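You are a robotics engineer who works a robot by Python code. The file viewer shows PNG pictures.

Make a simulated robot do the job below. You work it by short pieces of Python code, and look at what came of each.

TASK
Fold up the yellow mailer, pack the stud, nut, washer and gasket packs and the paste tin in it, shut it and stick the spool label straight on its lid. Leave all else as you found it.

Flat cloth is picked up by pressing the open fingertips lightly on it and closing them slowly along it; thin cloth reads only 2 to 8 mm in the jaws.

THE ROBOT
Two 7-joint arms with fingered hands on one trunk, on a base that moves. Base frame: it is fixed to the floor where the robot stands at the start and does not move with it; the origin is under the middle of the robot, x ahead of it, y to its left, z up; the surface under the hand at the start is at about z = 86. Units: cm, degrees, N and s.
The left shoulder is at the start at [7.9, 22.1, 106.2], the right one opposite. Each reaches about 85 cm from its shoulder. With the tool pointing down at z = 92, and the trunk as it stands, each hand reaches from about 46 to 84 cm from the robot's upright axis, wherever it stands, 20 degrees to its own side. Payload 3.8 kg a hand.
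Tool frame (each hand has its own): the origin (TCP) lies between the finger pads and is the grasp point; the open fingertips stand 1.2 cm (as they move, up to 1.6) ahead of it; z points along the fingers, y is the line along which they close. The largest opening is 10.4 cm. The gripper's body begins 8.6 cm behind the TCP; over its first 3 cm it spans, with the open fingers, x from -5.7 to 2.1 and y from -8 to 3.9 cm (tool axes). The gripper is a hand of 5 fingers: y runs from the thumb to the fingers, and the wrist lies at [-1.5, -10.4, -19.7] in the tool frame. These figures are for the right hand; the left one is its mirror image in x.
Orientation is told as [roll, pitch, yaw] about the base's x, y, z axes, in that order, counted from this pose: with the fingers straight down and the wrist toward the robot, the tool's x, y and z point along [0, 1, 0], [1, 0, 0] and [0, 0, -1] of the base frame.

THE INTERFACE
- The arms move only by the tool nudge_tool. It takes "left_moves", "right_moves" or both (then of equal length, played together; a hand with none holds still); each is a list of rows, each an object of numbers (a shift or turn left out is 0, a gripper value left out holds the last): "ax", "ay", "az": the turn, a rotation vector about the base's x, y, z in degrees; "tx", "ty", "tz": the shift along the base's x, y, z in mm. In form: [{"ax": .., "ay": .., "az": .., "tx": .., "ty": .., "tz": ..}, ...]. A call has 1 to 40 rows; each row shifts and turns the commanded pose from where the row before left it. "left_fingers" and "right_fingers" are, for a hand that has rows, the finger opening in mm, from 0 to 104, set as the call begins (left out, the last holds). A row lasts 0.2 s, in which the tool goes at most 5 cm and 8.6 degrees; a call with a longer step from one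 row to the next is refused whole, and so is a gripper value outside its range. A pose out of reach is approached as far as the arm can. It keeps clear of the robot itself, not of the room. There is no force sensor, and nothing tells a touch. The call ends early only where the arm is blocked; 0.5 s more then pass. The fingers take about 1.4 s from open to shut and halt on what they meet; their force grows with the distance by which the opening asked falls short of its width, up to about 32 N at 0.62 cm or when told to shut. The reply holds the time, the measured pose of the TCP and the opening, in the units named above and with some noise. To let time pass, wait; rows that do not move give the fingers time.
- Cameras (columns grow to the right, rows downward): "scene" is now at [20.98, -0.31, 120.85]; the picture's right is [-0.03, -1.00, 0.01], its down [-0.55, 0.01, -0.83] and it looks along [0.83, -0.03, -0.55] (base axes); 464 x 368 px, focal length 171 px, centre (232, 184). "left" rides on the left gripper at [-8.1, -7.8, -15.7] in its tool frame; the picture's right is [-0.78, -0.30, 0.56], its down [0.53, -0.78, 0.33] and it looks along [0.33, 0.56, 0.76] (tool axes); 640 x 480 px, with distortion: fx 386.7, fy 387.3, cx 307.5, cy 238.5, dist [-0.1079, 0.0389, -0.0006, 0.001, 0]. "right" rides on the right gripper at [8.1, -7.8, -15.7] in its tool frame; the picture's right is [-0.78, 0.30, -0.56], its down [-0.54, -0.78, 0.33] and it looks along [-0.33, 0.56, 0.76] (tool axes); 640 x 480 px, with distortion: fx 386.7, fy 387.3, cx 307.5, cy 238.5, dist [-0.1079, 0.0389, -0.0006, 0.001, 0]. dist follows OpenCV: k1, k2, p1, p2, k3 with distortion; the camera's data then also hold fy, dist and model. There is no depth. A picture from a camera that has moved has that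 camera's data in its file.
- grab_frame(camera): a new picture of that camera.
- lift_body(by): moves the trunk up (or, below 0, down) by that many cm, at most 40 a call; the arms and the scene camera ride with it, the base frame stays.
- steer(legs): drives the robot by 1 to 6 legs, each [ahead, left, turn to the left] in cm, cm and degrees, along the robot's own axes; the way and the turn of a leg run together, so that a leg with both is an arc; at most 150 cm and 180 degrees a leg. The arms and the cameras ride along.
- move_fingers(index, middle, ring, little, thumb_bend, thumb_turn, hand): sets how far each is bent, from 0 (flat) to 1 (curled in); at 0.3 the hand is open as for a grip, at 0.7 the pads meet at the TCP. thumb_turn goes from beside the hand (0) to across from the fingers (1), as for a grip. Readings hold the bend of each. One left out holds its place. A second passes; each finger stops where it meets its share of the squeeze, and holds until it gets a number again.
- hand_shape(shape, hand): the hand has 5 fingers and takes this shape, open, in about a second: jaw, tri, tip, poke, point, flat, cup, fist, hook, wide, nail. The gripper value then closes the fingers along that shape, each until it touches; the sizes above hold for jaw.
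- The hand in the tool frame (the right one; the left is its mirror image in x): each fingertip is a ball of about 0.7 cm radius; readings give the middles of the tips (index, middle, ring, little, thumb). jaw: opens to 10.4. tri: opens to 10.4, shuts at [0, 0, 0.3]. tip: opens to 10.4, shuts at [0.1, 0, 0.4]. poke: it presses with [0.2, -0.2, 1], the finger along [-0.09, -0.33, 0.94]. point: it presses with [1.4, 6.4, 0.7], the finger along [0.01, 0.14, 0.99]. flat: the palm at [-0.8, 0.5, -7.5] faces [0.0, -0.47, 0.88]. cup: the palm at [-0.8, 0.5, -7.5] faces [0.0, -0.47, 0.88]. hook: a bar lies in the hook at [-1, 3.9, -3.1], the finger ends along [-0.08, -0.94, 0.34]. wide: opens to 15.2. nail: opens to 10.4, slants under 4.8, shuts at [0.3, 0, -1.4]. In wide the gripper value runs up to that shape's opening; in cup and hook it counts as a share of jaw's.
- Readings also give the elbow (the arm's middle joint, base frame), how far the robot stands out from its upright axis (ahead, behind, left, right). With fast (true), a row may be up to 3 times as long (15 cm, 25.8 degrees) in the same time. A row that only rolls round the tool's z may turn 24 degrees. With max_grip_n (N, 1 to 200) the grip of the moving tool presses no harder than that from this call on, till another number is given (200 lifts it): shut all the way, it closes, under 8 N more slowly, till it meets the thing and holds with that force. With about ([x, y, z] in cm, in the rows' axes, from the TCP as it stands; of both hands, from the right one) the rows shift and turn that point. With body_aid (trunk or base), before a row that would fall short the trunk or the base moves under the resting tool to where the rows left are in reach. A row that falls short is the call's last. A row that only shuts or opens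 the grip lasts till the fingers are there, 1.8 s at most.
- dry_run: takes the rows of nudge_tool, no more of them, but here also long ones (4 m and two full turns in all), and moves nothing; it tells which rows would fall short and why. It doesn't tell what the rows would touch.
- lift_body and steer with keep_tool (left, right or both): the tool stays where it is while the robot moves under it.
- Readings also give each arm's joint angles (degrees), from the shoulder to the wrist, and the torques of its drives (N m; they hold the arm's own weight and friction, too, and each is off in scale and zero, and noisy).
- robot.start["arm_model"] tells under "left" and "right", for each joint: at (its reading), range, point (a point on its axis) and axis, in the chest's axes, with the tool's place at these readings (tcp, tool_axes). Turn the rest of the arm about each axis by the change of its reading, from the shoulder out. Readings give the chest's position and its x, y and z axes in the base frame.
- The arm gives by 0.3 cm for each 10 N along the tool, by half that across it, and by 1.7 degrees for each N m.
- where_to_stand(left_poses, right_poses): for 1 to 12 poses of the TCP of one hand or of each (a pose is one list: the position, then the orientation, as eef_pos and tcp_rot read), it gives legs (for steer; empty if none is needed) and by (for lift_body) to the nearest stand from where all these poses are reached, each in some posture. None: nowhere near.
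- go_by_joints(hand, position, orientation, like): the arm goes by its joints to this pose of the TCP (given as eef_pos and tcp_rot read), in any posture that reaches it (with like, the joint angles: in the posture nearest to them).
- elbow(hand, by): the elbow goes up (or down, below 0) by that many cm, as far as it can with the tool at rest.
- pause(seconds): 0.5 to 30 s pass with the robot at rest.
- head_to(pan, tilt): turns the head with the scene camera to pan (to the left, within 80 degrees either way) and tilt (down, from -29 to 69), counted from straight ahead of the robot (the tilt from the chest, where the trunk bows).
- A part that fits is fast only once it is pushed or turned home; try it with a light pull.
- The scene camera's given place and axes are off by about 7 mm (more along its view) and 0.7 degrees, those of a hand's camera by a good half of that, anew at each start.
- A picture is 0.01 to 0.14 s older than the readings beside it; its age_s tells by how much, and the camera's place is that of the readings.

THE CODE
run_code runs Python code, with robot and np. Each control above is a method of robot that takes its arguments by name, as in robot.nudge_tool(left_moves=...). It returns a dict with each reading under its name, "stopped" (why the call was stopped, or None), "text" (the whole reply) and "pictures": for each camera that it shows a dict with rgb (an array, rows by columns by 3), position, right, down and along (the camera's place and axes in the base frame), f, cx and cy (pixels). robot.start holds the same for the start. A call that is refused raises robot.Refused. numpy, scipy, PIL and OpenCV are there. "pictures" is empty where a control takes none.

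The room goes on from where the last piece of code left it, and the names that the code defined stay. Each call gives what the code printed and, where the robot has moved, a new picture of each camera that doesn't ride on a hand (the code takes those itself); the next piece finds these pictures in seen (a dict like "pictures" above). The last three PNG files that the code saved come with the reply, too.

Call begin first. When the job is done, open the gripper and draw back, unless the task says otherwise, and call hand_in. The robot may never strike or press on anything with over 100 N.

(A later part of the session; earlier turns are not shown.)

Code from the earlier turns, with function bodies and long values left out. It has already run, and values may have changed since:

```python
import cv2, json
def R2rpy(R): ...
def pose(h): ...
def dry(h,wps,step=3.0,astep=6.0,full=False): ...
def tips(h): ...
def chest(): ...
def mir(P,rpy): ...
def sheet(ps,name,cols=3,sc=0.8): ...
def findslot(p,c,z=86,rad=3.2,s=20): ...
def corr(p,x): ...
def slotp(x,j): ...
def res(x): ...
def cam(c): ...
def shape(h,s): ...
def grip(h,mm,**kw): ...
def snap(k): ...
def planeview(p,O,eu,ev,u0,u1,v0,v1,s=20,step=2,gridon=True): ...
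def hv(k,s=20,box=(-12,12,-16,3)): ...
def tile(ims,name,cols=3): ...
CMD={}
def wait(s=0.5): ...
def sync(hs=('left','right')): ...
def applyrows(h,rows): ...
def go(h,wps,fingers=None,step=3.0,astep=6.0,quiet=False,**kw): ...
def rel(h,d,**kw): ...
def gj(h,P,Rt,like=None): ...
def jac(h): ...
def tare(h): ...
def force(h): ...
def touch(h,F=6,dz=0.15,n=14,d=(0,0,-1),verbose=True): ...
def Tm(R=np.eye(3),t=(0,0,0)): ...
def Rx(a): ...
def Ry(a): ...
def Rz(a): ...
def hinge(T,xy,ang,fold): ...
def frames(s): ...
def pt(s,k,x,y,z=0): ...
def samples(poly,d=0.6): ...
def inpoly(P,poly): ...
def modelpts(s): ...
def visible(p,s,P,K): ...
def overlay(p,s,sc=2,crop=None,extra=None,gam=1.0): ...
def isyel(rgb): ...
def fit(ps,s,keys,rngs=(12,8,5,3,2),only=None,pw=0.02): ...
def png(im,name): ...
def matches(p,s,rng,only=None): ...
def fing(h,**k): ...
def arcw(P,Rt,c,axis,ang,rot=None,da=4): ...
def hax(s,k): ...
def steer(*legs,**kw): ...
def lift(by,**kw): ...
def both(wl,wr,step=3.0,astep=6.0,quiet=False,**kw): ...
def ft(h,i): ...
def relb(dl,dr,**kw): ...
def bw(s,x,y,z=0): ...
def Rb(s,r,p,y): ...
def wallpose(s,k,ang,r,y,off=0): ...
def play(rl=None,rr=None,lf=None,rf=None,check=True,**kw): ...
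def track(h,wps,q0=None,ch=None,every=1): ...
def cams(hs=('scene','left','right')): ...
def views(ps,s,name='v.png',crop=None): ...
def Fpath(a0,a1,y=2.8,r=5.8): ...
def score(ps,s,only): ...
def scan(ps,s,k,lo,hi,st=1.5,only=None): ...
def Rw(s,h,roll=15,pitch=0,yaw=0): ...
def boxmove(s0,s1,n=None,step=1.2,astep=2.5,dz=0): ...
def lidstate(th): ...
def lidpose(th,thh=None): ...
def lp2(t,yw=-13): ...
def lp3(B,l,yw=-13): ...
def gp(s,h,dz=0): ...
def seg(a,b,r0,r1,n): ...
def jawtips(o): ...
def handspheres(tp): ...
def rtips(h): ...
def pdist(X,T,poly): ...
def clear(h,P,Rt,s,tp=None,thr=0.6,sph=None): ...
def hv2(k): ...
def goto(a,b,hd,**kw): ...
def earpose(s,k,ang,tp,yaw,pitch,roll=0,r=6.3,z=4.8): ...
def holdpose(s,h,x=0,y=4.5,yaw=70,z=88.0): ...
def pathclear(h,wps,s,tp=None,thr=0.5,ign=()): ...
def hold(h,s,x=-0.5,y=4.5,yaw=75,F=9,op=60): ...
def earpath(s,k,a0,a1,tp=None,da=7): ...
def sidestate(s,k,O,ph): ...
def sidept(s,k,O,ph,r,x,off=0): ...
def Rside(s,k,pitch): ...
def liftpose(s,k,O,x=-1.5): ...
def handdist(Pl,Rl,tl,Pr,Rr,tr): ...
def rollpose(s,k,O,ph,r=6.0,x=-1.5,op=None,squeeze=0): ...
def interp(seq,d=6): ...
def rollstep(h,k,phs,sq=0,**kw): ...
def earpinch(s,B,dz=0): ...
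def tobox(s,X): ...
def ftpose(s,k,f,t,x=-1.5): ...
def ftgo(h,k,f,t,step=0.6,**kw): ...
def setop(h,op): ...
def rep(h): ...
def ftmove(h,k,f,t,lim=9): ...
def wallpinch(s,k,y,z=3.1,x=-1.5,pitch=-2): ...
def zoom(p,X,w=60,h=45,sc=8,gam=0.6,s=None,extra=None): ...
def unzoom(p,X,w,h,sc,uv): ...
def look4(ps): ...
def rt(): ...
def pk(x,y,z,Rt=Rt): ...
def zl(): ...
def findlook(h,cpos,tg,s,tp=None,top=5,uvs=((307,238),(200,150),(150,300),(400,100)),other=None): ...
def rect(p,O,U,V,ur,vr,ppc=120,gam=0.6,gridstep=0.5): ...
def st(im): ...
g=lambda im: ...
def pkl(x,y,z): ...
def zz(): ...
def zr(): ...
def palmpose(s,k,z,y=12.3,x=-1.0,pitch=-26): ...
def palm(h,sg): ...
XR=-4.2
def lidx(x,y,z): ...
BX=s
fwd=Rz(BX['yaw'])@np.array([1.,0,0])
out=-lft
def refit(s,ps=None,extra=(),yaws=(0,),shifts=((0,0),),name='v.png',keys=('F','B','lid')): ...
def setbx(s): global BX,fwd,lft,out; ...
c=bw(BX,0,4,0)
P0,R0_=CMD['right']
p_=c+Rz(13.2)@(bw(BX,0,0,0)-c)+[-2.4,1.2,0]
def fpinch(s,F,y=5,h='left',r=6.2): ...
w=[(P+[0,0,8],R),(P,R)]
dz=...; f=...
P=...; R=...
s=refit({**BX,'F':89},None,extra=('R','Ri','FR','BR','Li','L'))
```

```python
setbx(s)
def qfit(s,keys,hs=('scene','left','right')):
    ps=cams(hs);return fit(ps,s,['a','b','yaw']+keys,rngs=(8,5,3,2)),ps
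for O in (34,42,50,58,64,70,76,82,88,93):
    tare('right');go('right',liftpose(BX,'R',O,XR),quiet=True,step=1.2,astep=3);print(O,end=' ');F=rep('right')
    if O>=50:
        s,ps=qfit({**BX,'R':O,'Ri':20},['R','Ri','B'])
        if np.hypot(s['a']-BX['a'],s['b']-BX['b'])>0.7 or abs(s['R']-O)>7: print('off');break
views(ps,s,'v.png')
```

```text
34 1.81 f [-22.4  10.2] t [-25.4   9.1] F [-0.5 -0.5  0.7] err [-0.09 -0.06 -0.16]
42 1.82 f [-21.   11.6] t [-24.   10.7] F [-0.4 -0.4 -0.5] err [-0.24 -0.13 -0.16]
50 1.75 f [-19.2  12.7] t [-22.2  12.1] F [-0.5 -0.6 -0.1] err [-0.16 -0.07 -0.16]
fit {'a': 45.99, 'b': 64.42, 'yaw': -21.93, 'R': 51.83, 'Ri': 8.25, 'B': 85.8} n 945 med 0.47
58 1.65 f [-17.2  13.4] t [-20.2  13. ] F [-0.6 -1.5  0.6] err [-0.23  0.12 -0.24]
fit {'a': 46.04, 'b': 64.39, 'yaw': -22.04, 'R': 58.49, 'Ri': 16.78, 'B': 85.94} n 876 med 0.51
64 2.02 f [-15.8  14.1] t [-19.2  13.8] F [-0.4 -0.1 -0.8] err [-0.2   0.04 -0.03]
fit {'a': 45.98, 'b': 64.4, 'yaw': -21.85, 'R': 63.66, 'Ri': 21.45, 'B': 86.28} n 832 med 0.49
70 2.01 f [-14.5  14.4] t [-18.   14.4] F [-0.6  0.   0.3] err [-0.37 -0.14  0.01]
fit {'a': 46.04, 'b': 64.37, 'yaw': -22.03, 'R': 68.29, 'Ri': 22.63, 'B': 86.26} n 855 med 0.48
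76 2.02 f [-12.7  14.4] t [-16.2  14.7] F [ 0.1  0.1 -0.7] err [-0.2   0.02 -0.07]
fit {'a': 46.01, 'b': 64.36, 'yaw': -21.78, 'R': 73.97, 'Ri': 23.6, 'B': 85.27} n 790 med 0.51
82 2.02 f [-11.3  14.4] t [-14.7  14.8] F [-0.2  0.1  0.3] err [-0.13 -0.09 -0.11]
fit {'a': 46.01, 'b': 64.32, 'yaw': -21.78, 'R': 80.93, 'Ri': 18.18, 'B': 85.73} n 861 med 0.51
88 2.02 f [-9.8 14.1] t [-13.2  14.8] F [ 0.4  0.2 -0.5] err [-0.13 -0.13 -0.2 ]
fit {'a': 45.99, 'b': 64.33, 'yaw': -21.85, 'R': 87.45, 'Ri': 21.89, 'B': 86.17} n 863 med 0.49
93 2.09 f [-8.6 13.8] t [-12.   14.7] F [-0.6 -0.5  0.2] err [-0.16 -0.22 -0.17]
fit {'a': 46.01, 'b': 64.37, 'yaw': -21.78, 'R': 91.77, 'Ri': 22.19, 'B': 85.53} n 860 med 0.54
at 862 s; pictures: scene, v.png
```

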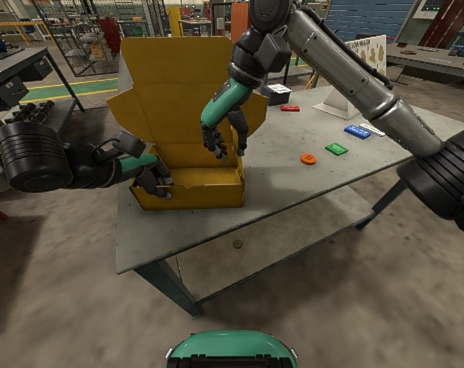

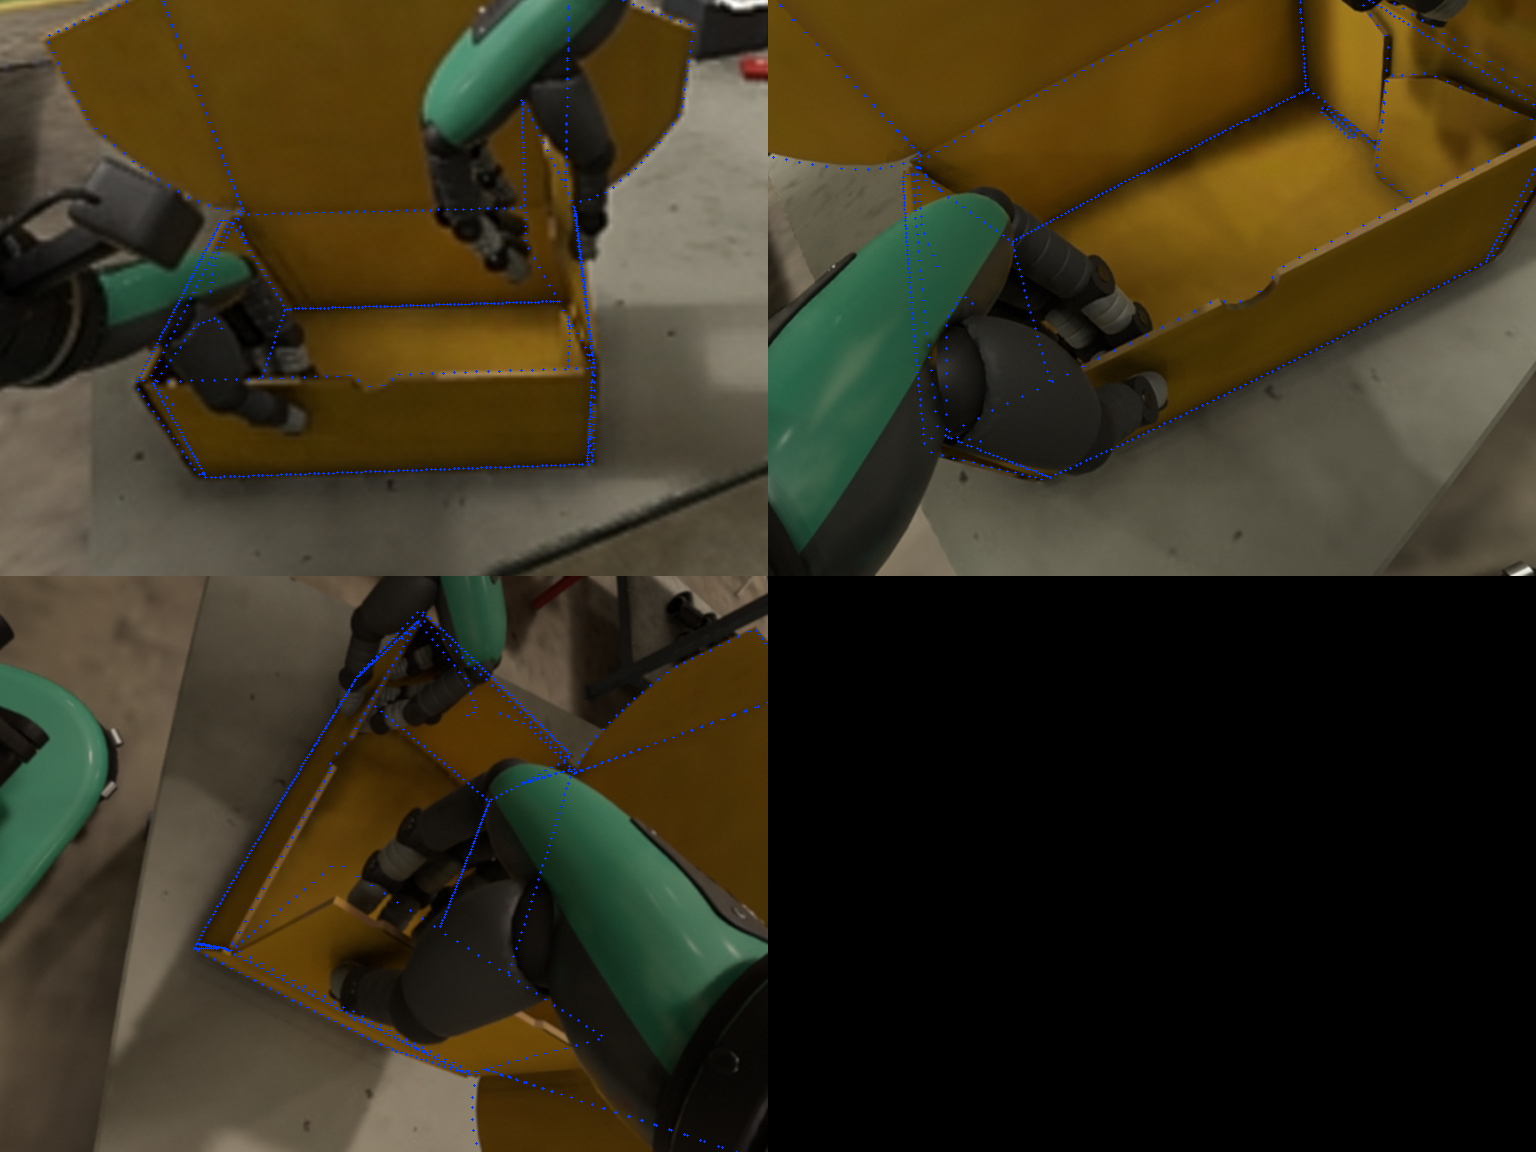

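```python
setbx(s)
def lp(O,ph,r=5.8): return sidept(BX,'R',O,ph,r,XR),Rside(BX,'R',-56+(O+ph)*0.6)
go('right',[lp(O,ph) for O,ph in[(86,19),(78,15),(70,10),(62,5),(56,2)]],quiet=True,step=1.5,astep=4)
setop('right',36)
go('right',[lp(56,2,8),lp(56,2,11.5)],quiet=True)
s,ps=qfit({**BX,'R':54,'Ri':1},['R','Ri','B','F']);views(ps,s,'v.png');setbx(s)
seq=[(42,0)]+interp([(42,0),(54,0),(70,14),(89,25),(90,95)])
TPr=jawtips(62)
for O,ph in seq[::4]+[seq[-1]]:
    P,R,op=rollpose(BX,'R',O,ph)
    print(round(O),round(ph),tobox(BX,P).round(1),handdist(*pose('left'),rtips('left'),P,R,TPr),clear('right',P,R,sidestate(BX,'R',max(O,54),ph),TPr,0.5))
track('right',[rollpose(BX,'R',O,ph)[:2] for O,ph in seq],every=6)
```

```text
fit {'a': 46.16, 'b': 64.46, 'yaw': -21.82, 'R': 56.65, 'Ri': 2.22, 'B': 85.91, 'F': 92.87} n 982 med 0.49
42 0 [ -1.5 -27.5   6.9] tip0-tip0 28.5 
56 2 [ -1.5 -24.7   9.9] f0-tip0 25.9 Ri:f1 -0.8,f2 -0.4,f0 -0.3,tip1 0.0
65 10 [ -1.5 -22.   11.9] f0-tip0 23.4 Ri:f1 -0.4,tip0 0.0,tip1 0.0,f0 0.0
75 17 [ -1.5 -18.9  13.2] f0-tip0 20.3 Ri:f1 -0.1,tip1 0.0,tip0 0.0,tip2 0.2
86 23 [ -1.5 -15.5  13.8] f0-tip0 16.9 Ri:tip1 0.0,tip0 0.0,f1 0.2,tip2 0.2
89 44 [ -1.5 -12.8  13.3] f0-tip0 13.9 Ri:tip1 0.0,tip0 0.0,tip2 0.3,f1 0.4
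90 70 [ -1.5 -10.9  11.8] f0-f0 11.5 Ri:tip0 0.0,tip1 0.0,tip2 0.3
90 95 [ -1.5 -10.    9.7] f0-f0 9.8 R:tip4 0.4 | Rr:tip4 0.4 | Ri:tip0 0.0,tip1 0.0,tip2 0.4
90 95 [ -1.5 -10.    9.7] f0-f0 9.8 R:tip4 0.4 | Rr:tip4 0.4 | Ri:tip0 0.0,tip1 0.0,tip2 0.4
[34.6 39.5 93.1] [  0. -52.  68.] [ 43  35 -11  76 126 -92 -76] e 0.00 elb [-1. 33. 91.]
[36.1 43.3 97.1] [  0. -46.  68.] [ 47  36 -15  85 122 -86 -66] e 0.00 elb [-0. 32. 93.]
[37.7 47.5 99.4] [  0. -37.  68.] [ 55  37 -25  91 117 -80 -57] e 0.00 elb [ 2. 31. 95.]
[39.6 52.1 99.8] [  0. -27.  68.] [ 67  37 -39  93 111 -76 -49] e 0.00 elb [ 5. 31. 99.]
[40.7 54.9 97.9] [  0. -13.  68.] [ 81  35 -57  92 107 -74 -42] e 0.00 elb [  8.  31. 104.]
[41.  55.7 95.8] [ 0. -3. 68.] [ 88  33 -67  90 104 -74 -38] e 0.00 elb [  9.  31. 106.]
at 867 s; pictures: scene, v.png
```

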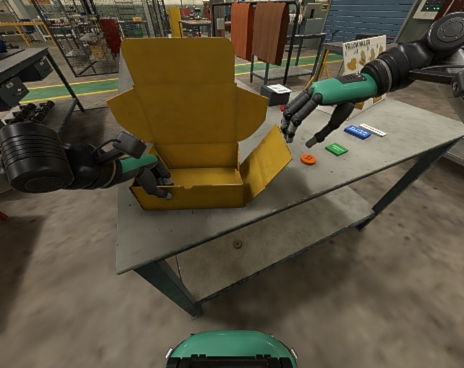

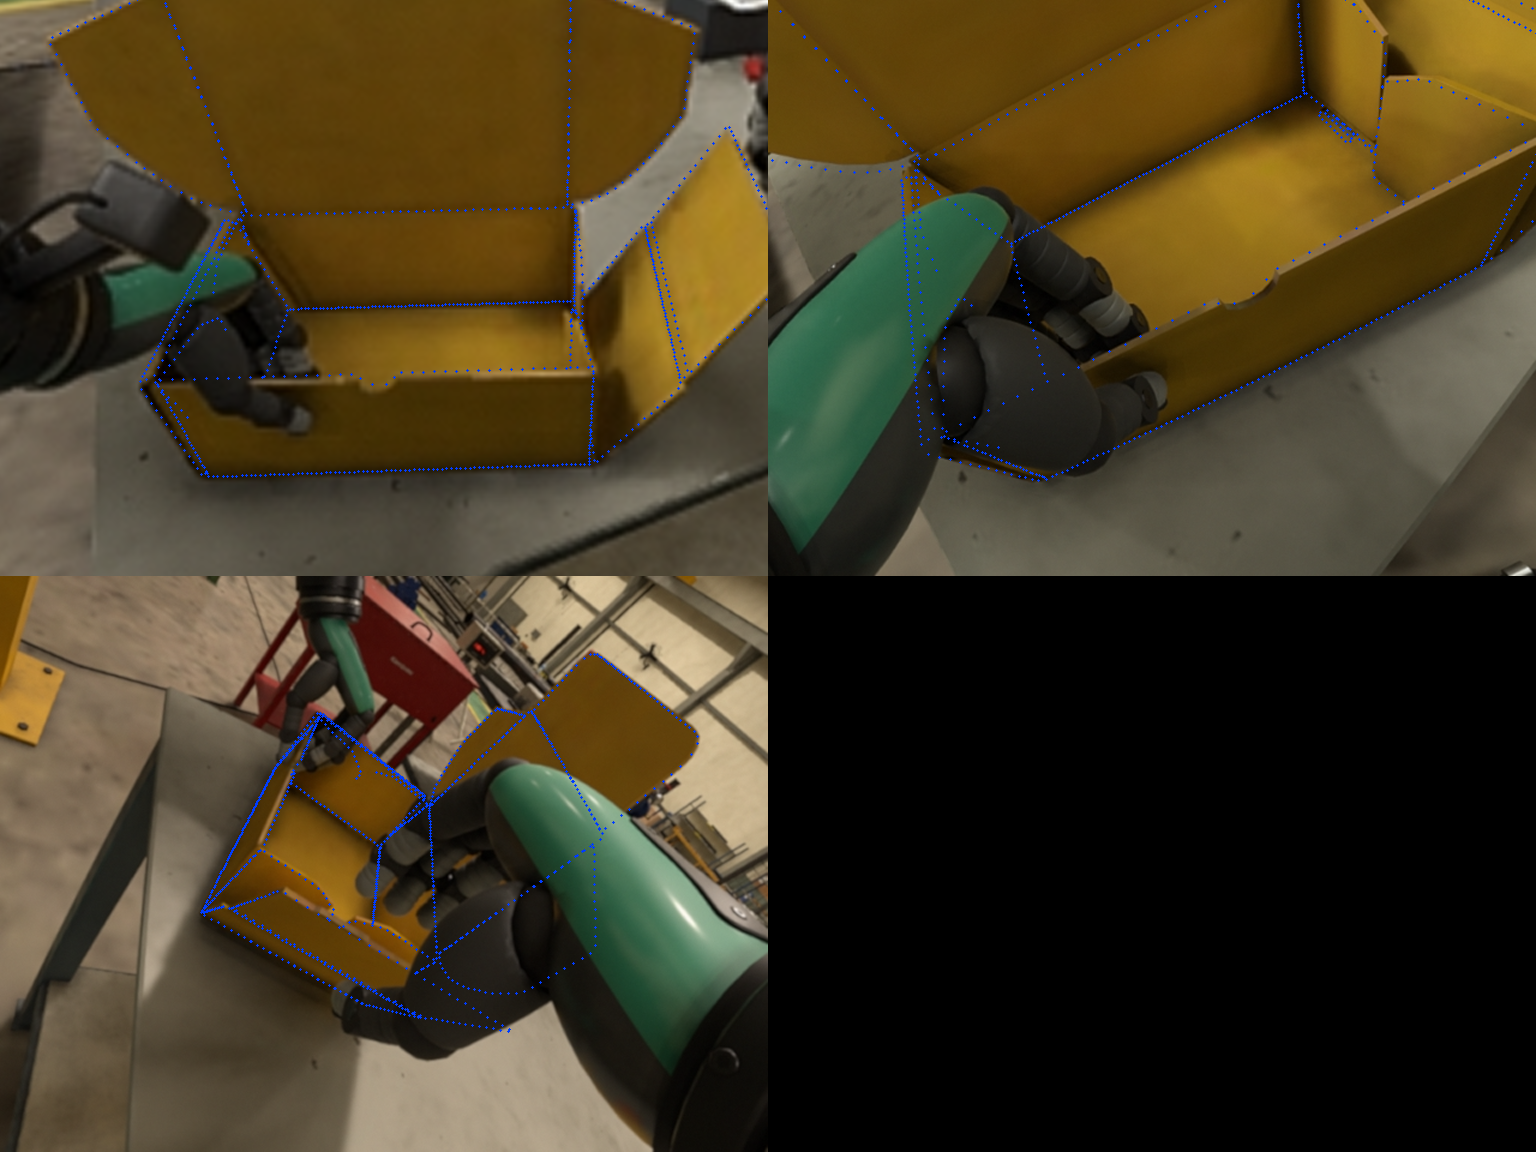

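```python
rel('left',-fwd*0.33,quiet=True)
P,R,_=rollpose(BX,'R',44,0)
w=[(bw(BX,-3,-30,16),Rside(BX,'R',-35)),(P+out*2+[0,0,1.5],R),(P,R)]
print(pathclear('right',w,BX,TPr,0.3));go('right',w,fingers=62,quiet=True)
for i in range(1,len(seq),3):
    part=seq[i:i+3];tare('right');go('right',[rollpose(BX,'R',O,ph)[:2] for O,ph in part],quiet=True)
    O,ph=part[-1];print(round(O),round(ph),end=' ')
    if rep('right')>6: break
s,ps=qfit({**BX,'R':O,'Ri':ph,'F':90},['R','Ri','B','F']);views(ps,s,'v.png')
```

```text
True
54 0 6.12 f [-22.4  11.8] t [-27.4   6. ] F [-0.   0.1  0. ] err [ 0.04  0.18 -0.18]
61 6 6.12 f [-20.6  13.4] t [-26.1   8. ] F [-0.8 -0.9  0.1] err [-0.3  -0.03 -0.02]
68 12 6.12 f [-18.3  14.6] t [-24.2   9.6] F [-1.  -1.3  0.1] err [-0.27  0.04  0.06]
75 17 6.13 f [-15.8  15.3] t [-22.   10.7] F [-0.5 -0.7 -0.2] err [-0.08 -0.09  0.04]
84 22 6.15 f [-12.9  15.6] t [-19.6  11.6] F [-0.4 -0.9 -0.4] err [-0.   -0.09  0.14]
89 31 6.03 f [-10.5  15. ] t [-17.5  11.8] F [-0.4 -2.2  0.5] err [-0.25 -0.06  0.03]
89 50 6.07 f [-8.6 13.9] t [-15.9  11.5] F [-1.9 -0.7  0.4] err [-0.18 -0.01 -0.03]
90 70 6.1 f [-7.2 12.3] t [-14.8  10.8] F [0.4 1.2 0.8] err [-0.15 -0.01  0.03]
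90 89 6.09 f [-6.6 10.2] t [-14.3   9.7] F [ 0.5 -0.5  0.1] err [-0.24 -0.15  0.01]
90 95 6.12 f [-6.2  9.5] t [-14.    9.3] F [-0.5  0.3 -0. ] err [-0.03 -0.07  0.01]
fit {'a': 46.14, 'b': 64.26, 'yaw': -21.9, 'R': 90.8, 'Ri': 90.82, 'B': 86.15, 'F': 89.48} n 868 med 0.57
at 880 s; pictures: scene, v.png
```

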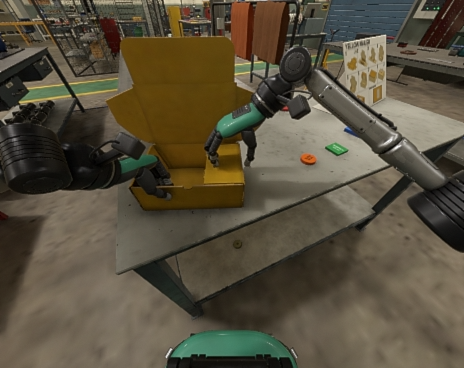

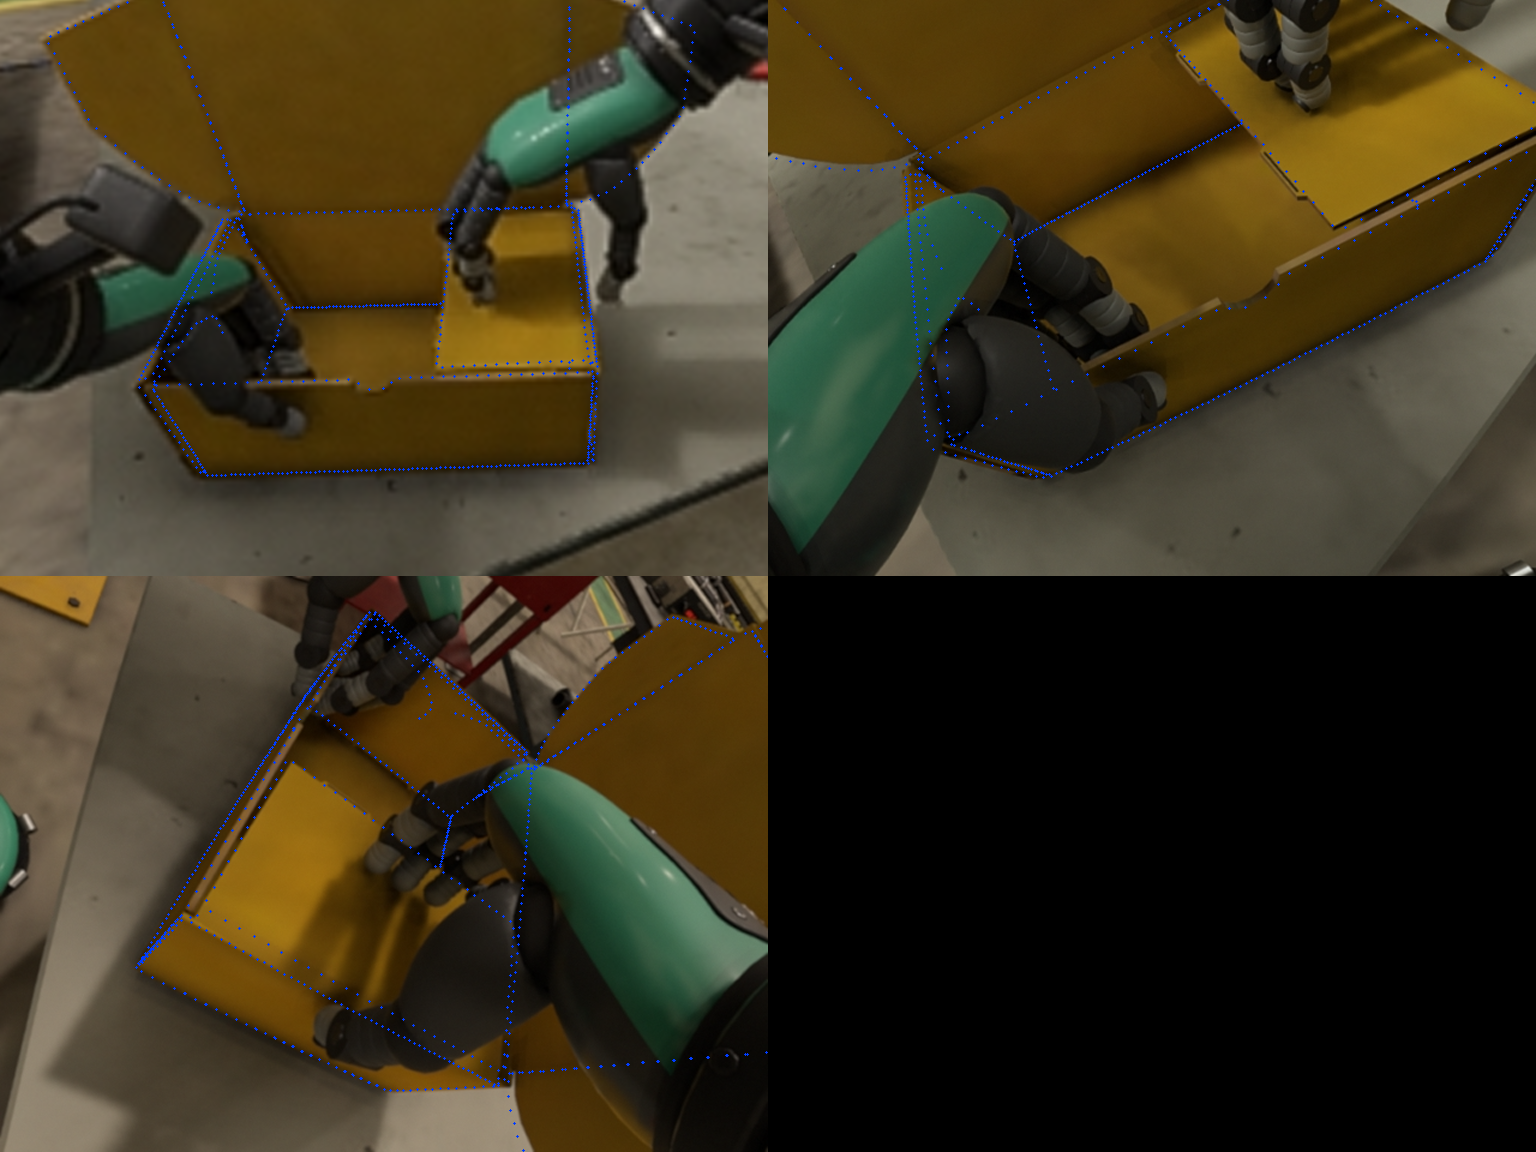

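```python
setbx({**s,'R':90,'Ri':91})
cur=62
for ph in (101,107,113,119,126,133,140,147,154,161):
    P,R,op=rollpose(BX,'R',90,ph)
    tare('right');go('right',(P,R),quiet=True,step=0.8)
    if cur-op>=2.5: setop('right',op+1);cur=op
    print(ph,round(op),end=' ')
    if rep('right')>7: break
s,ps=qfit({**BX,'R':90,'Ri':ph},['R','Ri','B','F']);views(ps,s,'v.png')
```

```text
101 60 6.13 f [-6.   8.8] t [-13.8   8.9] F [-0.9  0.2 -0.1] err [-0.13  0.01 -0.02]
107 59 6.2 f [-6.1  8.1] t [-13.7   8.4] F [ 0.4  0.7 -0.3] err [-0.03 -0.03  0.  ]
113 58 6.2 f [-6.1  7.6] t [-13.7   7.7] F [-0.   0.2  0.4] err [-0.09  0.06  0.02]
119 56 5.84 f [-6.6  6.8] t [-13.7   7. ] F [ 1.4 -0.  -0.6] err [-0.02  0.09 -0.06]
126 53 5.61 f [-6.4  6.2] t [-13.7   6.3] F [-0.6 -0.6 -0.7] err [ 0.01  0.07 -0.04]
133 50 5.19 f [-7.1  5.5] t [-13.7   5.5] F [ 0.2  0.9 -0. ] err [ 0.06  0.   -0.19]
140 45 4.75 f [-7.   4.7] t [-13.7   4.9] F [-0.1 -0.1  0.4] err [-0.03 -0.   -0.06]
147 40 4.87 f [-7.5  4.2] t [-13.9   4.3] F [-0.3 -0.1  0.2] err [-0.08 -0.05 -0.16]
154 34 3.62 f [-8.4  3.9] t [-13.6   3.8] F [ 1.1  1.3 -1.8] err [-0.03  0.15 -0.22]
161 28 3.28 f [-9.   3.4] t [-13.9   3.5] F [-0.9 -0.3  0.6] err [-0.07  0.02 -0.1 ]
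fit {'a': 46.09, 'b': 64.35, 'yaw': -21.85, 'R': 89.42, 'Ri': 157.68, 'B': 87.13, 'F': 91.61} n 736 med 0.29
at 899 s; pictures: scene, v.png
```

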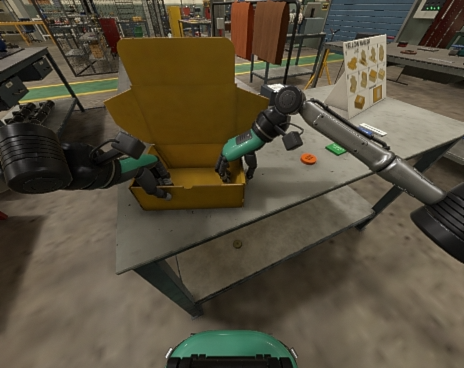

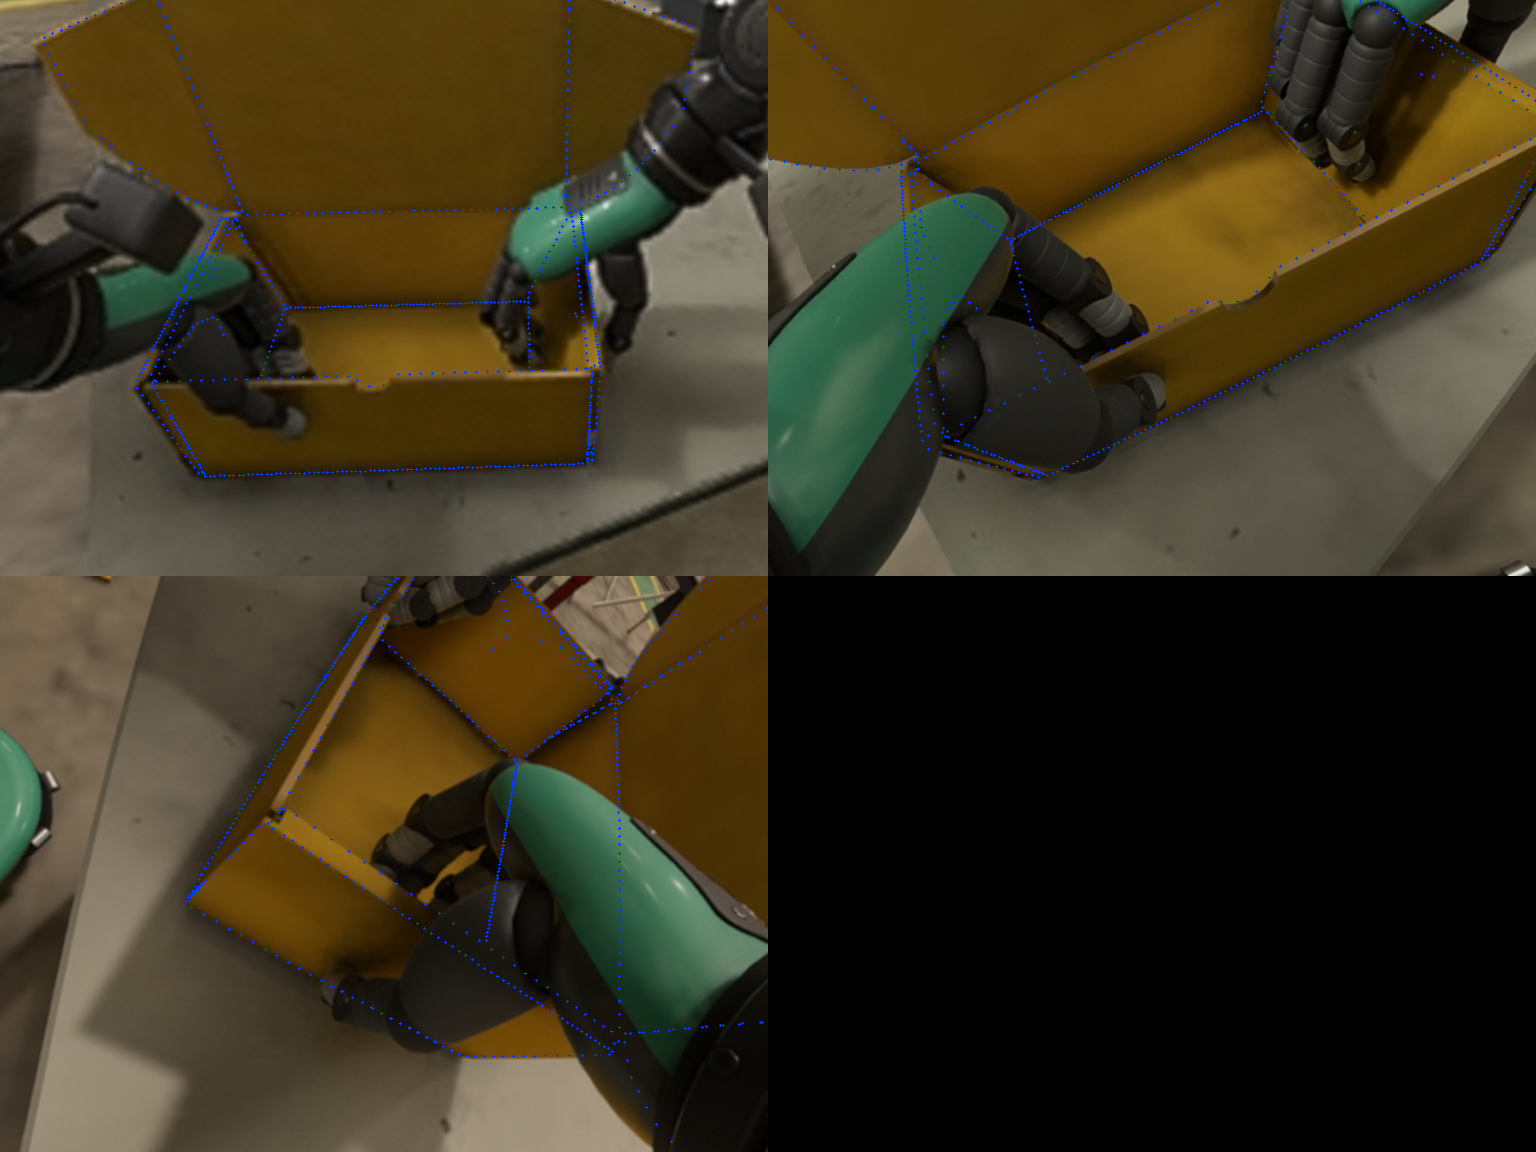

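```python
def zl2(): return zoom(cam('left'),bw(BX,0,-12,2.5),w=90,h=68,sc=4)
ims=[zl2()]
tare('right');P,R=wallpinch(BX,'R',12.1,3.1);go('right',(P,R),quiet=True,step=0.5);setop('right',18);rep('right');ims.append(zl2())
go('right',wallpinch(BX,'R',12.4,2.8),quiet=True)
grip('right',0,max_grip_n=16);wait(0.8);rep('right');ims.append(zl2())
grip('right',0,max_grip_n=28);wait(0.5);rep('right');ims.append(zl2())
tile(ims,'v.png',2)
```

```text
2.56 f [-9.7  2.9] t [-13.7   2.9] F [-0.7  5.1  4.1] err [-0.1   0.37  0.16]
2.22 f [-9.8  2.6] t [-13.6   2.8] F [-1.1  6.9  8. ] err [-0.15  0.42  0.23]
1.94 f [-10.3   2.7] t [-13.4   2.6] F [-0.4  2.5  7. ] err [-0.04  0.2   0.12]
at 905 s; pictures: scene, v.png
```

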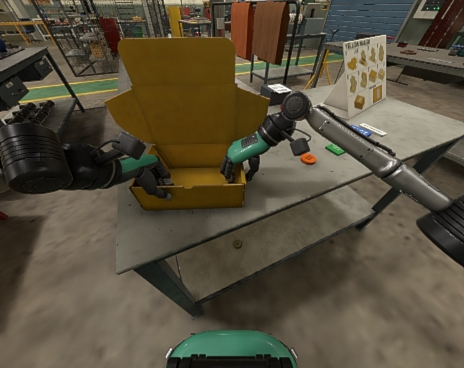

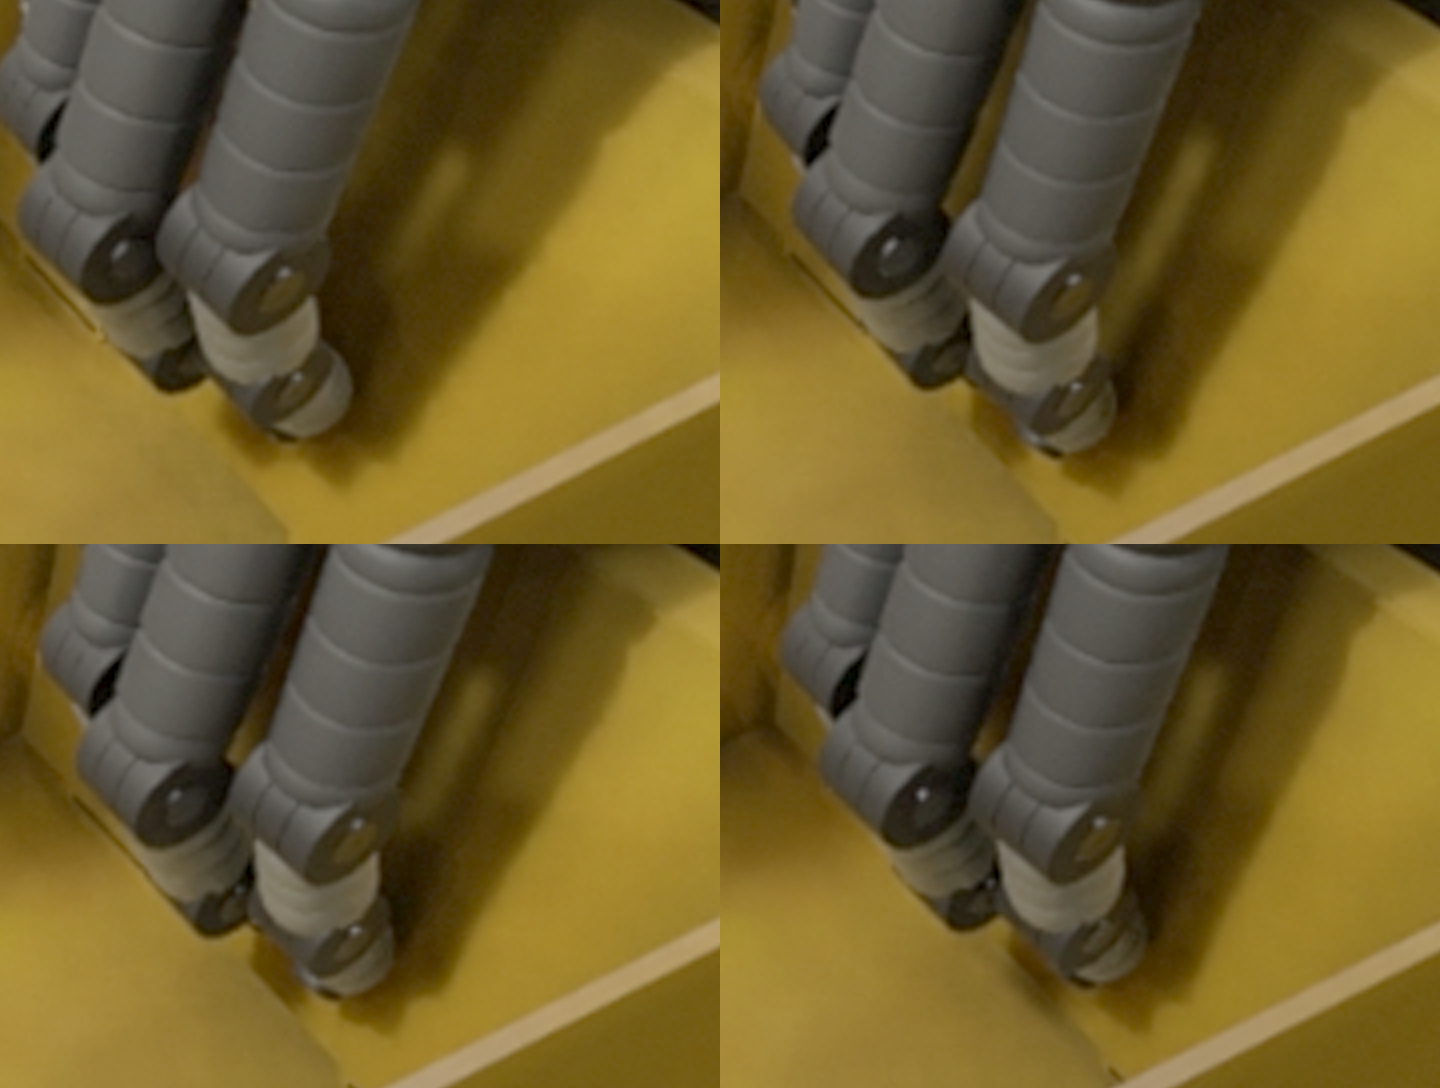

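```python
ims=[]
for i in range(4):
    rel('right',[0,0,0.17],quiet=True);wait(0.5);rep('right');ims.append(zl2())
    if abs(tobox(BX,tips('right'))[1,1])>11.1: break
while len(ims)<4: ims.append(ims[-1]*0)
tile(ims,'v.png',2);print(tobox(BX,tips('right')).round(2))
```

```text
1.58 f [-10.9   2.8] t [-13.3   2.9] F [-1.9 -1.   1.7] err [ 0.   -0.05  0.06]
1.0 f [-11.2   2.8] t [-13.1   3. ] F [ 0.9 -4.4 -1.8] err [-0.07 -0.1  -0.12]
[[ -2.14 -11.32   2.78]
 [ -0.42 -11.2    2.75]
 [  1.16 -11.16   3.18]
 [  2.66 -11.3    4.31]
 [ -1.63 -13.12   2.95]]
at 909 s; pictures: scene, v.png
```

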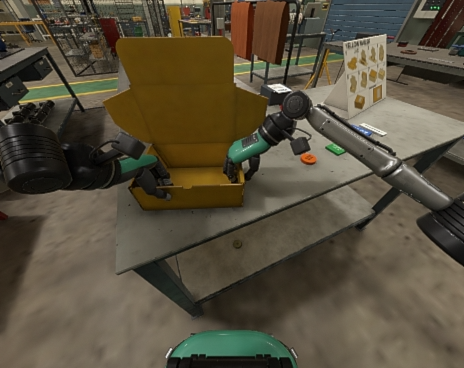

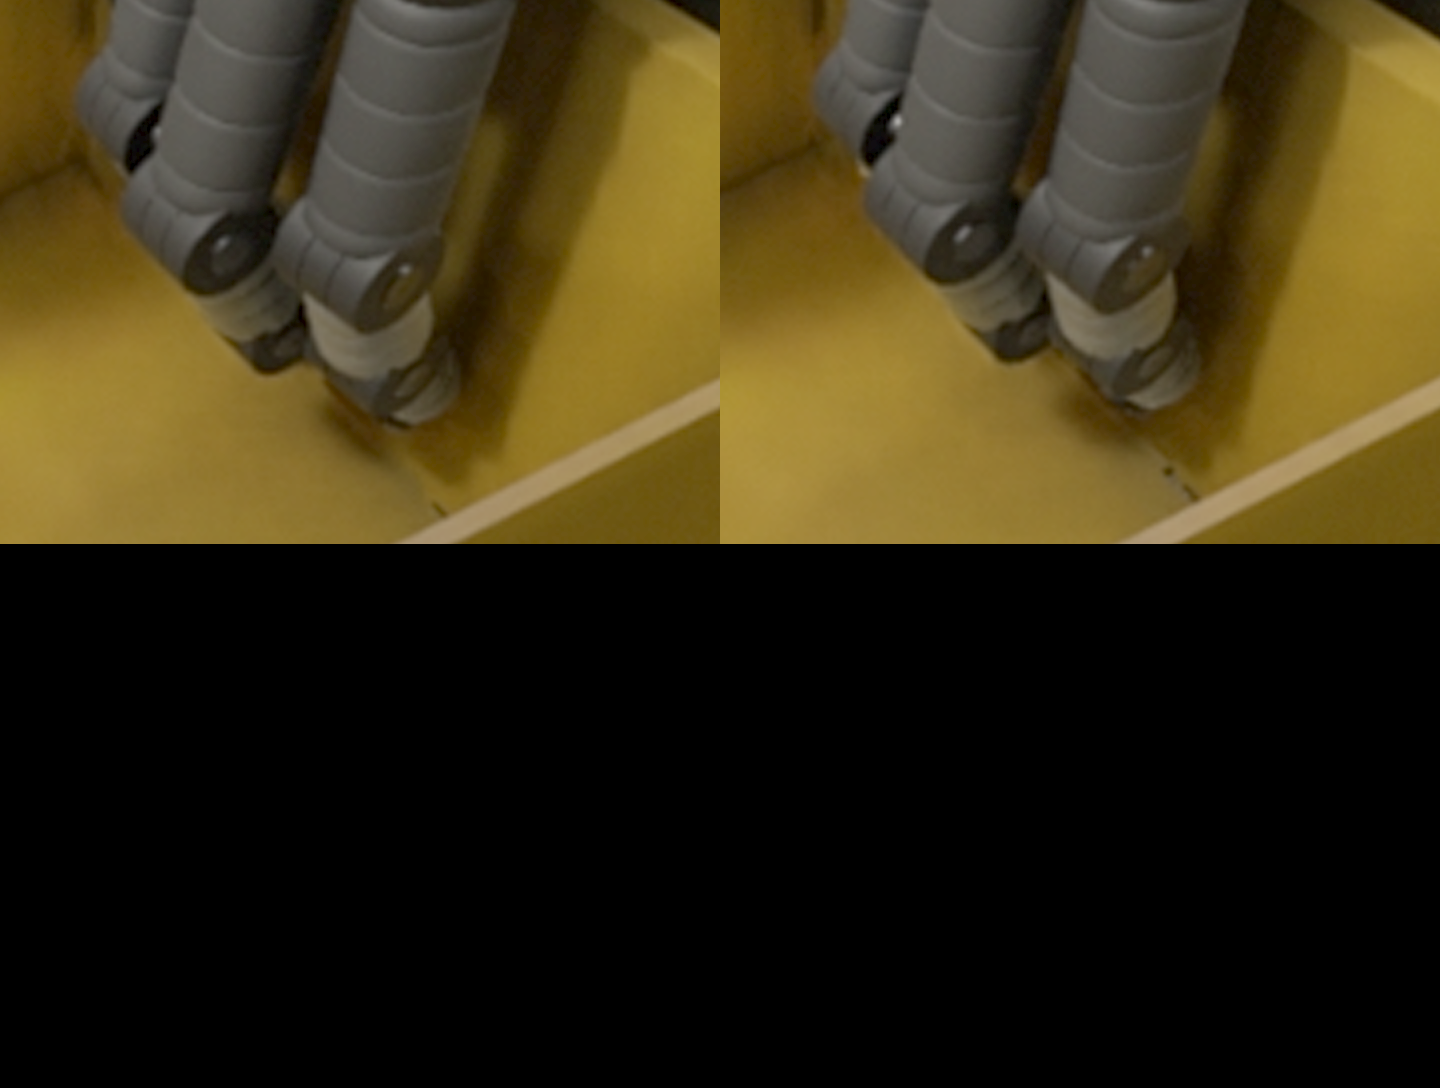

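```python
for i in range(4):
    rel('right',[0,0,-0.18],quiet=True);F=rep('right')
    if F>14: break
ims=[zl2()]
rel('right',[0,0,0.45],quiet=True);setop('right',25);setop('right',60);rep('right');ims.append(zl2())
rel('right',[0,0,11],quiet=True);wait(0.5);ims.append(zl2())
ims.append(cv2.resize(overlay(cam('right'),None,1),(720,544)))
tile(ims,'v.png',2)
```

```text
0.86 f [-11.3   2.8] t [-13.1   2.8] F [ 2.2 -4.5  1.1] err [-0.06 -0.08  0.03]
0.86 f [-11.3   2.8] t [-13.1   2.8] F [ 0.8 -4.9  3.3] err [-0.05 -0.08  0.2 ]
0.88 f [-11.4   2.7] t [-13.2   2.7] F [ 0.2 -5.4  7. ] err [-0.07 -0.2   0.28]
0.9 f [-11.4   2.6] t [-13.3   2.7] F [ 1.6 -5.7 10.3] err [-0.05 -0.19  0.43]
5.98 f [-8.5  2.4] t [-16.    2.3] F [ 0.2 -1.6 -0.3] err [-0.09  0.2  -0.22]
at 916 s; pictures: scene, v.png
```

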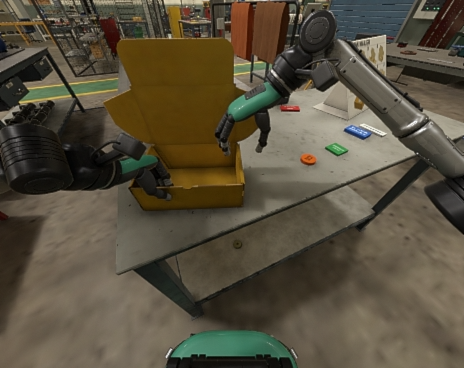

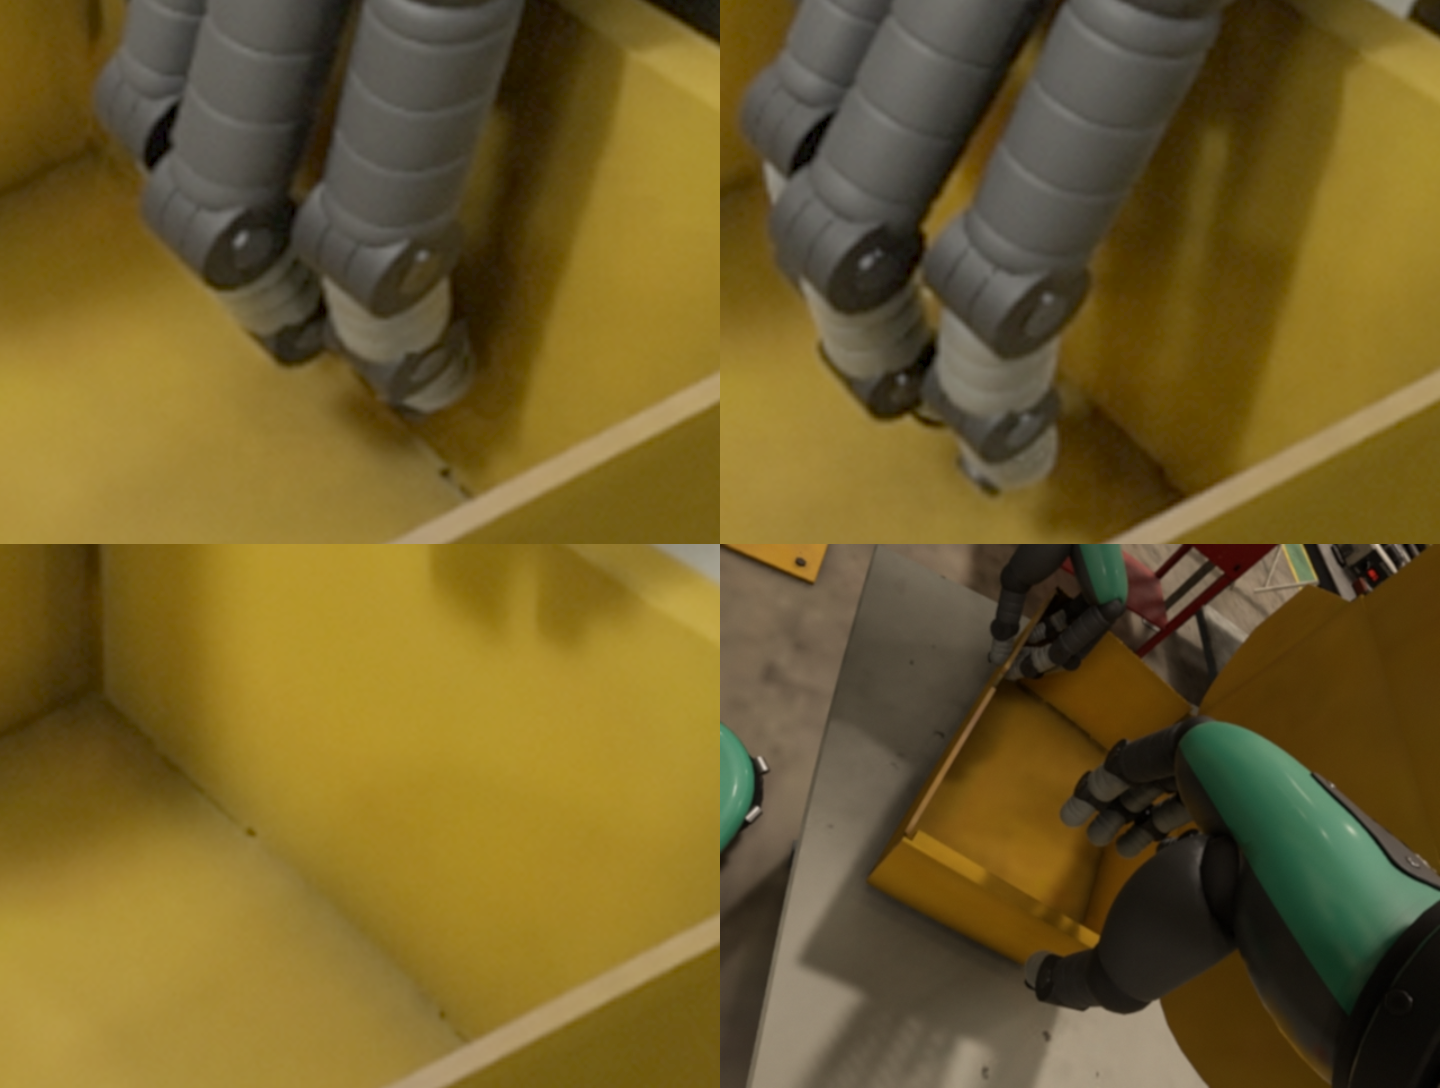

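```python
rel('left',[0,0,0.55],quiet=True);setop('left',30);rel('left',[0,0,9],quiet=True);wait(0.5)
z1=zl2()
go('left',[(bw(BX,-6,14,19),Rb(BX,0,-10,-50)),(palmpose(BX,'L',19,x=-2)[0],palmpose(BX,'L',19)[1])],quiet=True)
ps=cams();s=fit(ps,{**BX,'R':90,'Ri':180,'Li':168},['a','b','yaw','F','B','lid','L','Li','R','Ri']);views(ps,s,'v.png');setbx(s)
tile([z1,zoom(ps[1],bw(BX,0,-12,2.5),w=90,h=68,sc=4)],'z.png',2)
```

```text
fit {'a': 46.39, 'b': 64.59, 'yaw': -20.04, 'F': 85.02, 'B': 86.6, 'lid': 7.47, 'L': 85.51, 'Li': 123.23, 'R': 91.0, 'Ri': 177.71} n 942 med 0.4
at 923 s; pictures: scene, v.png, z.png
```

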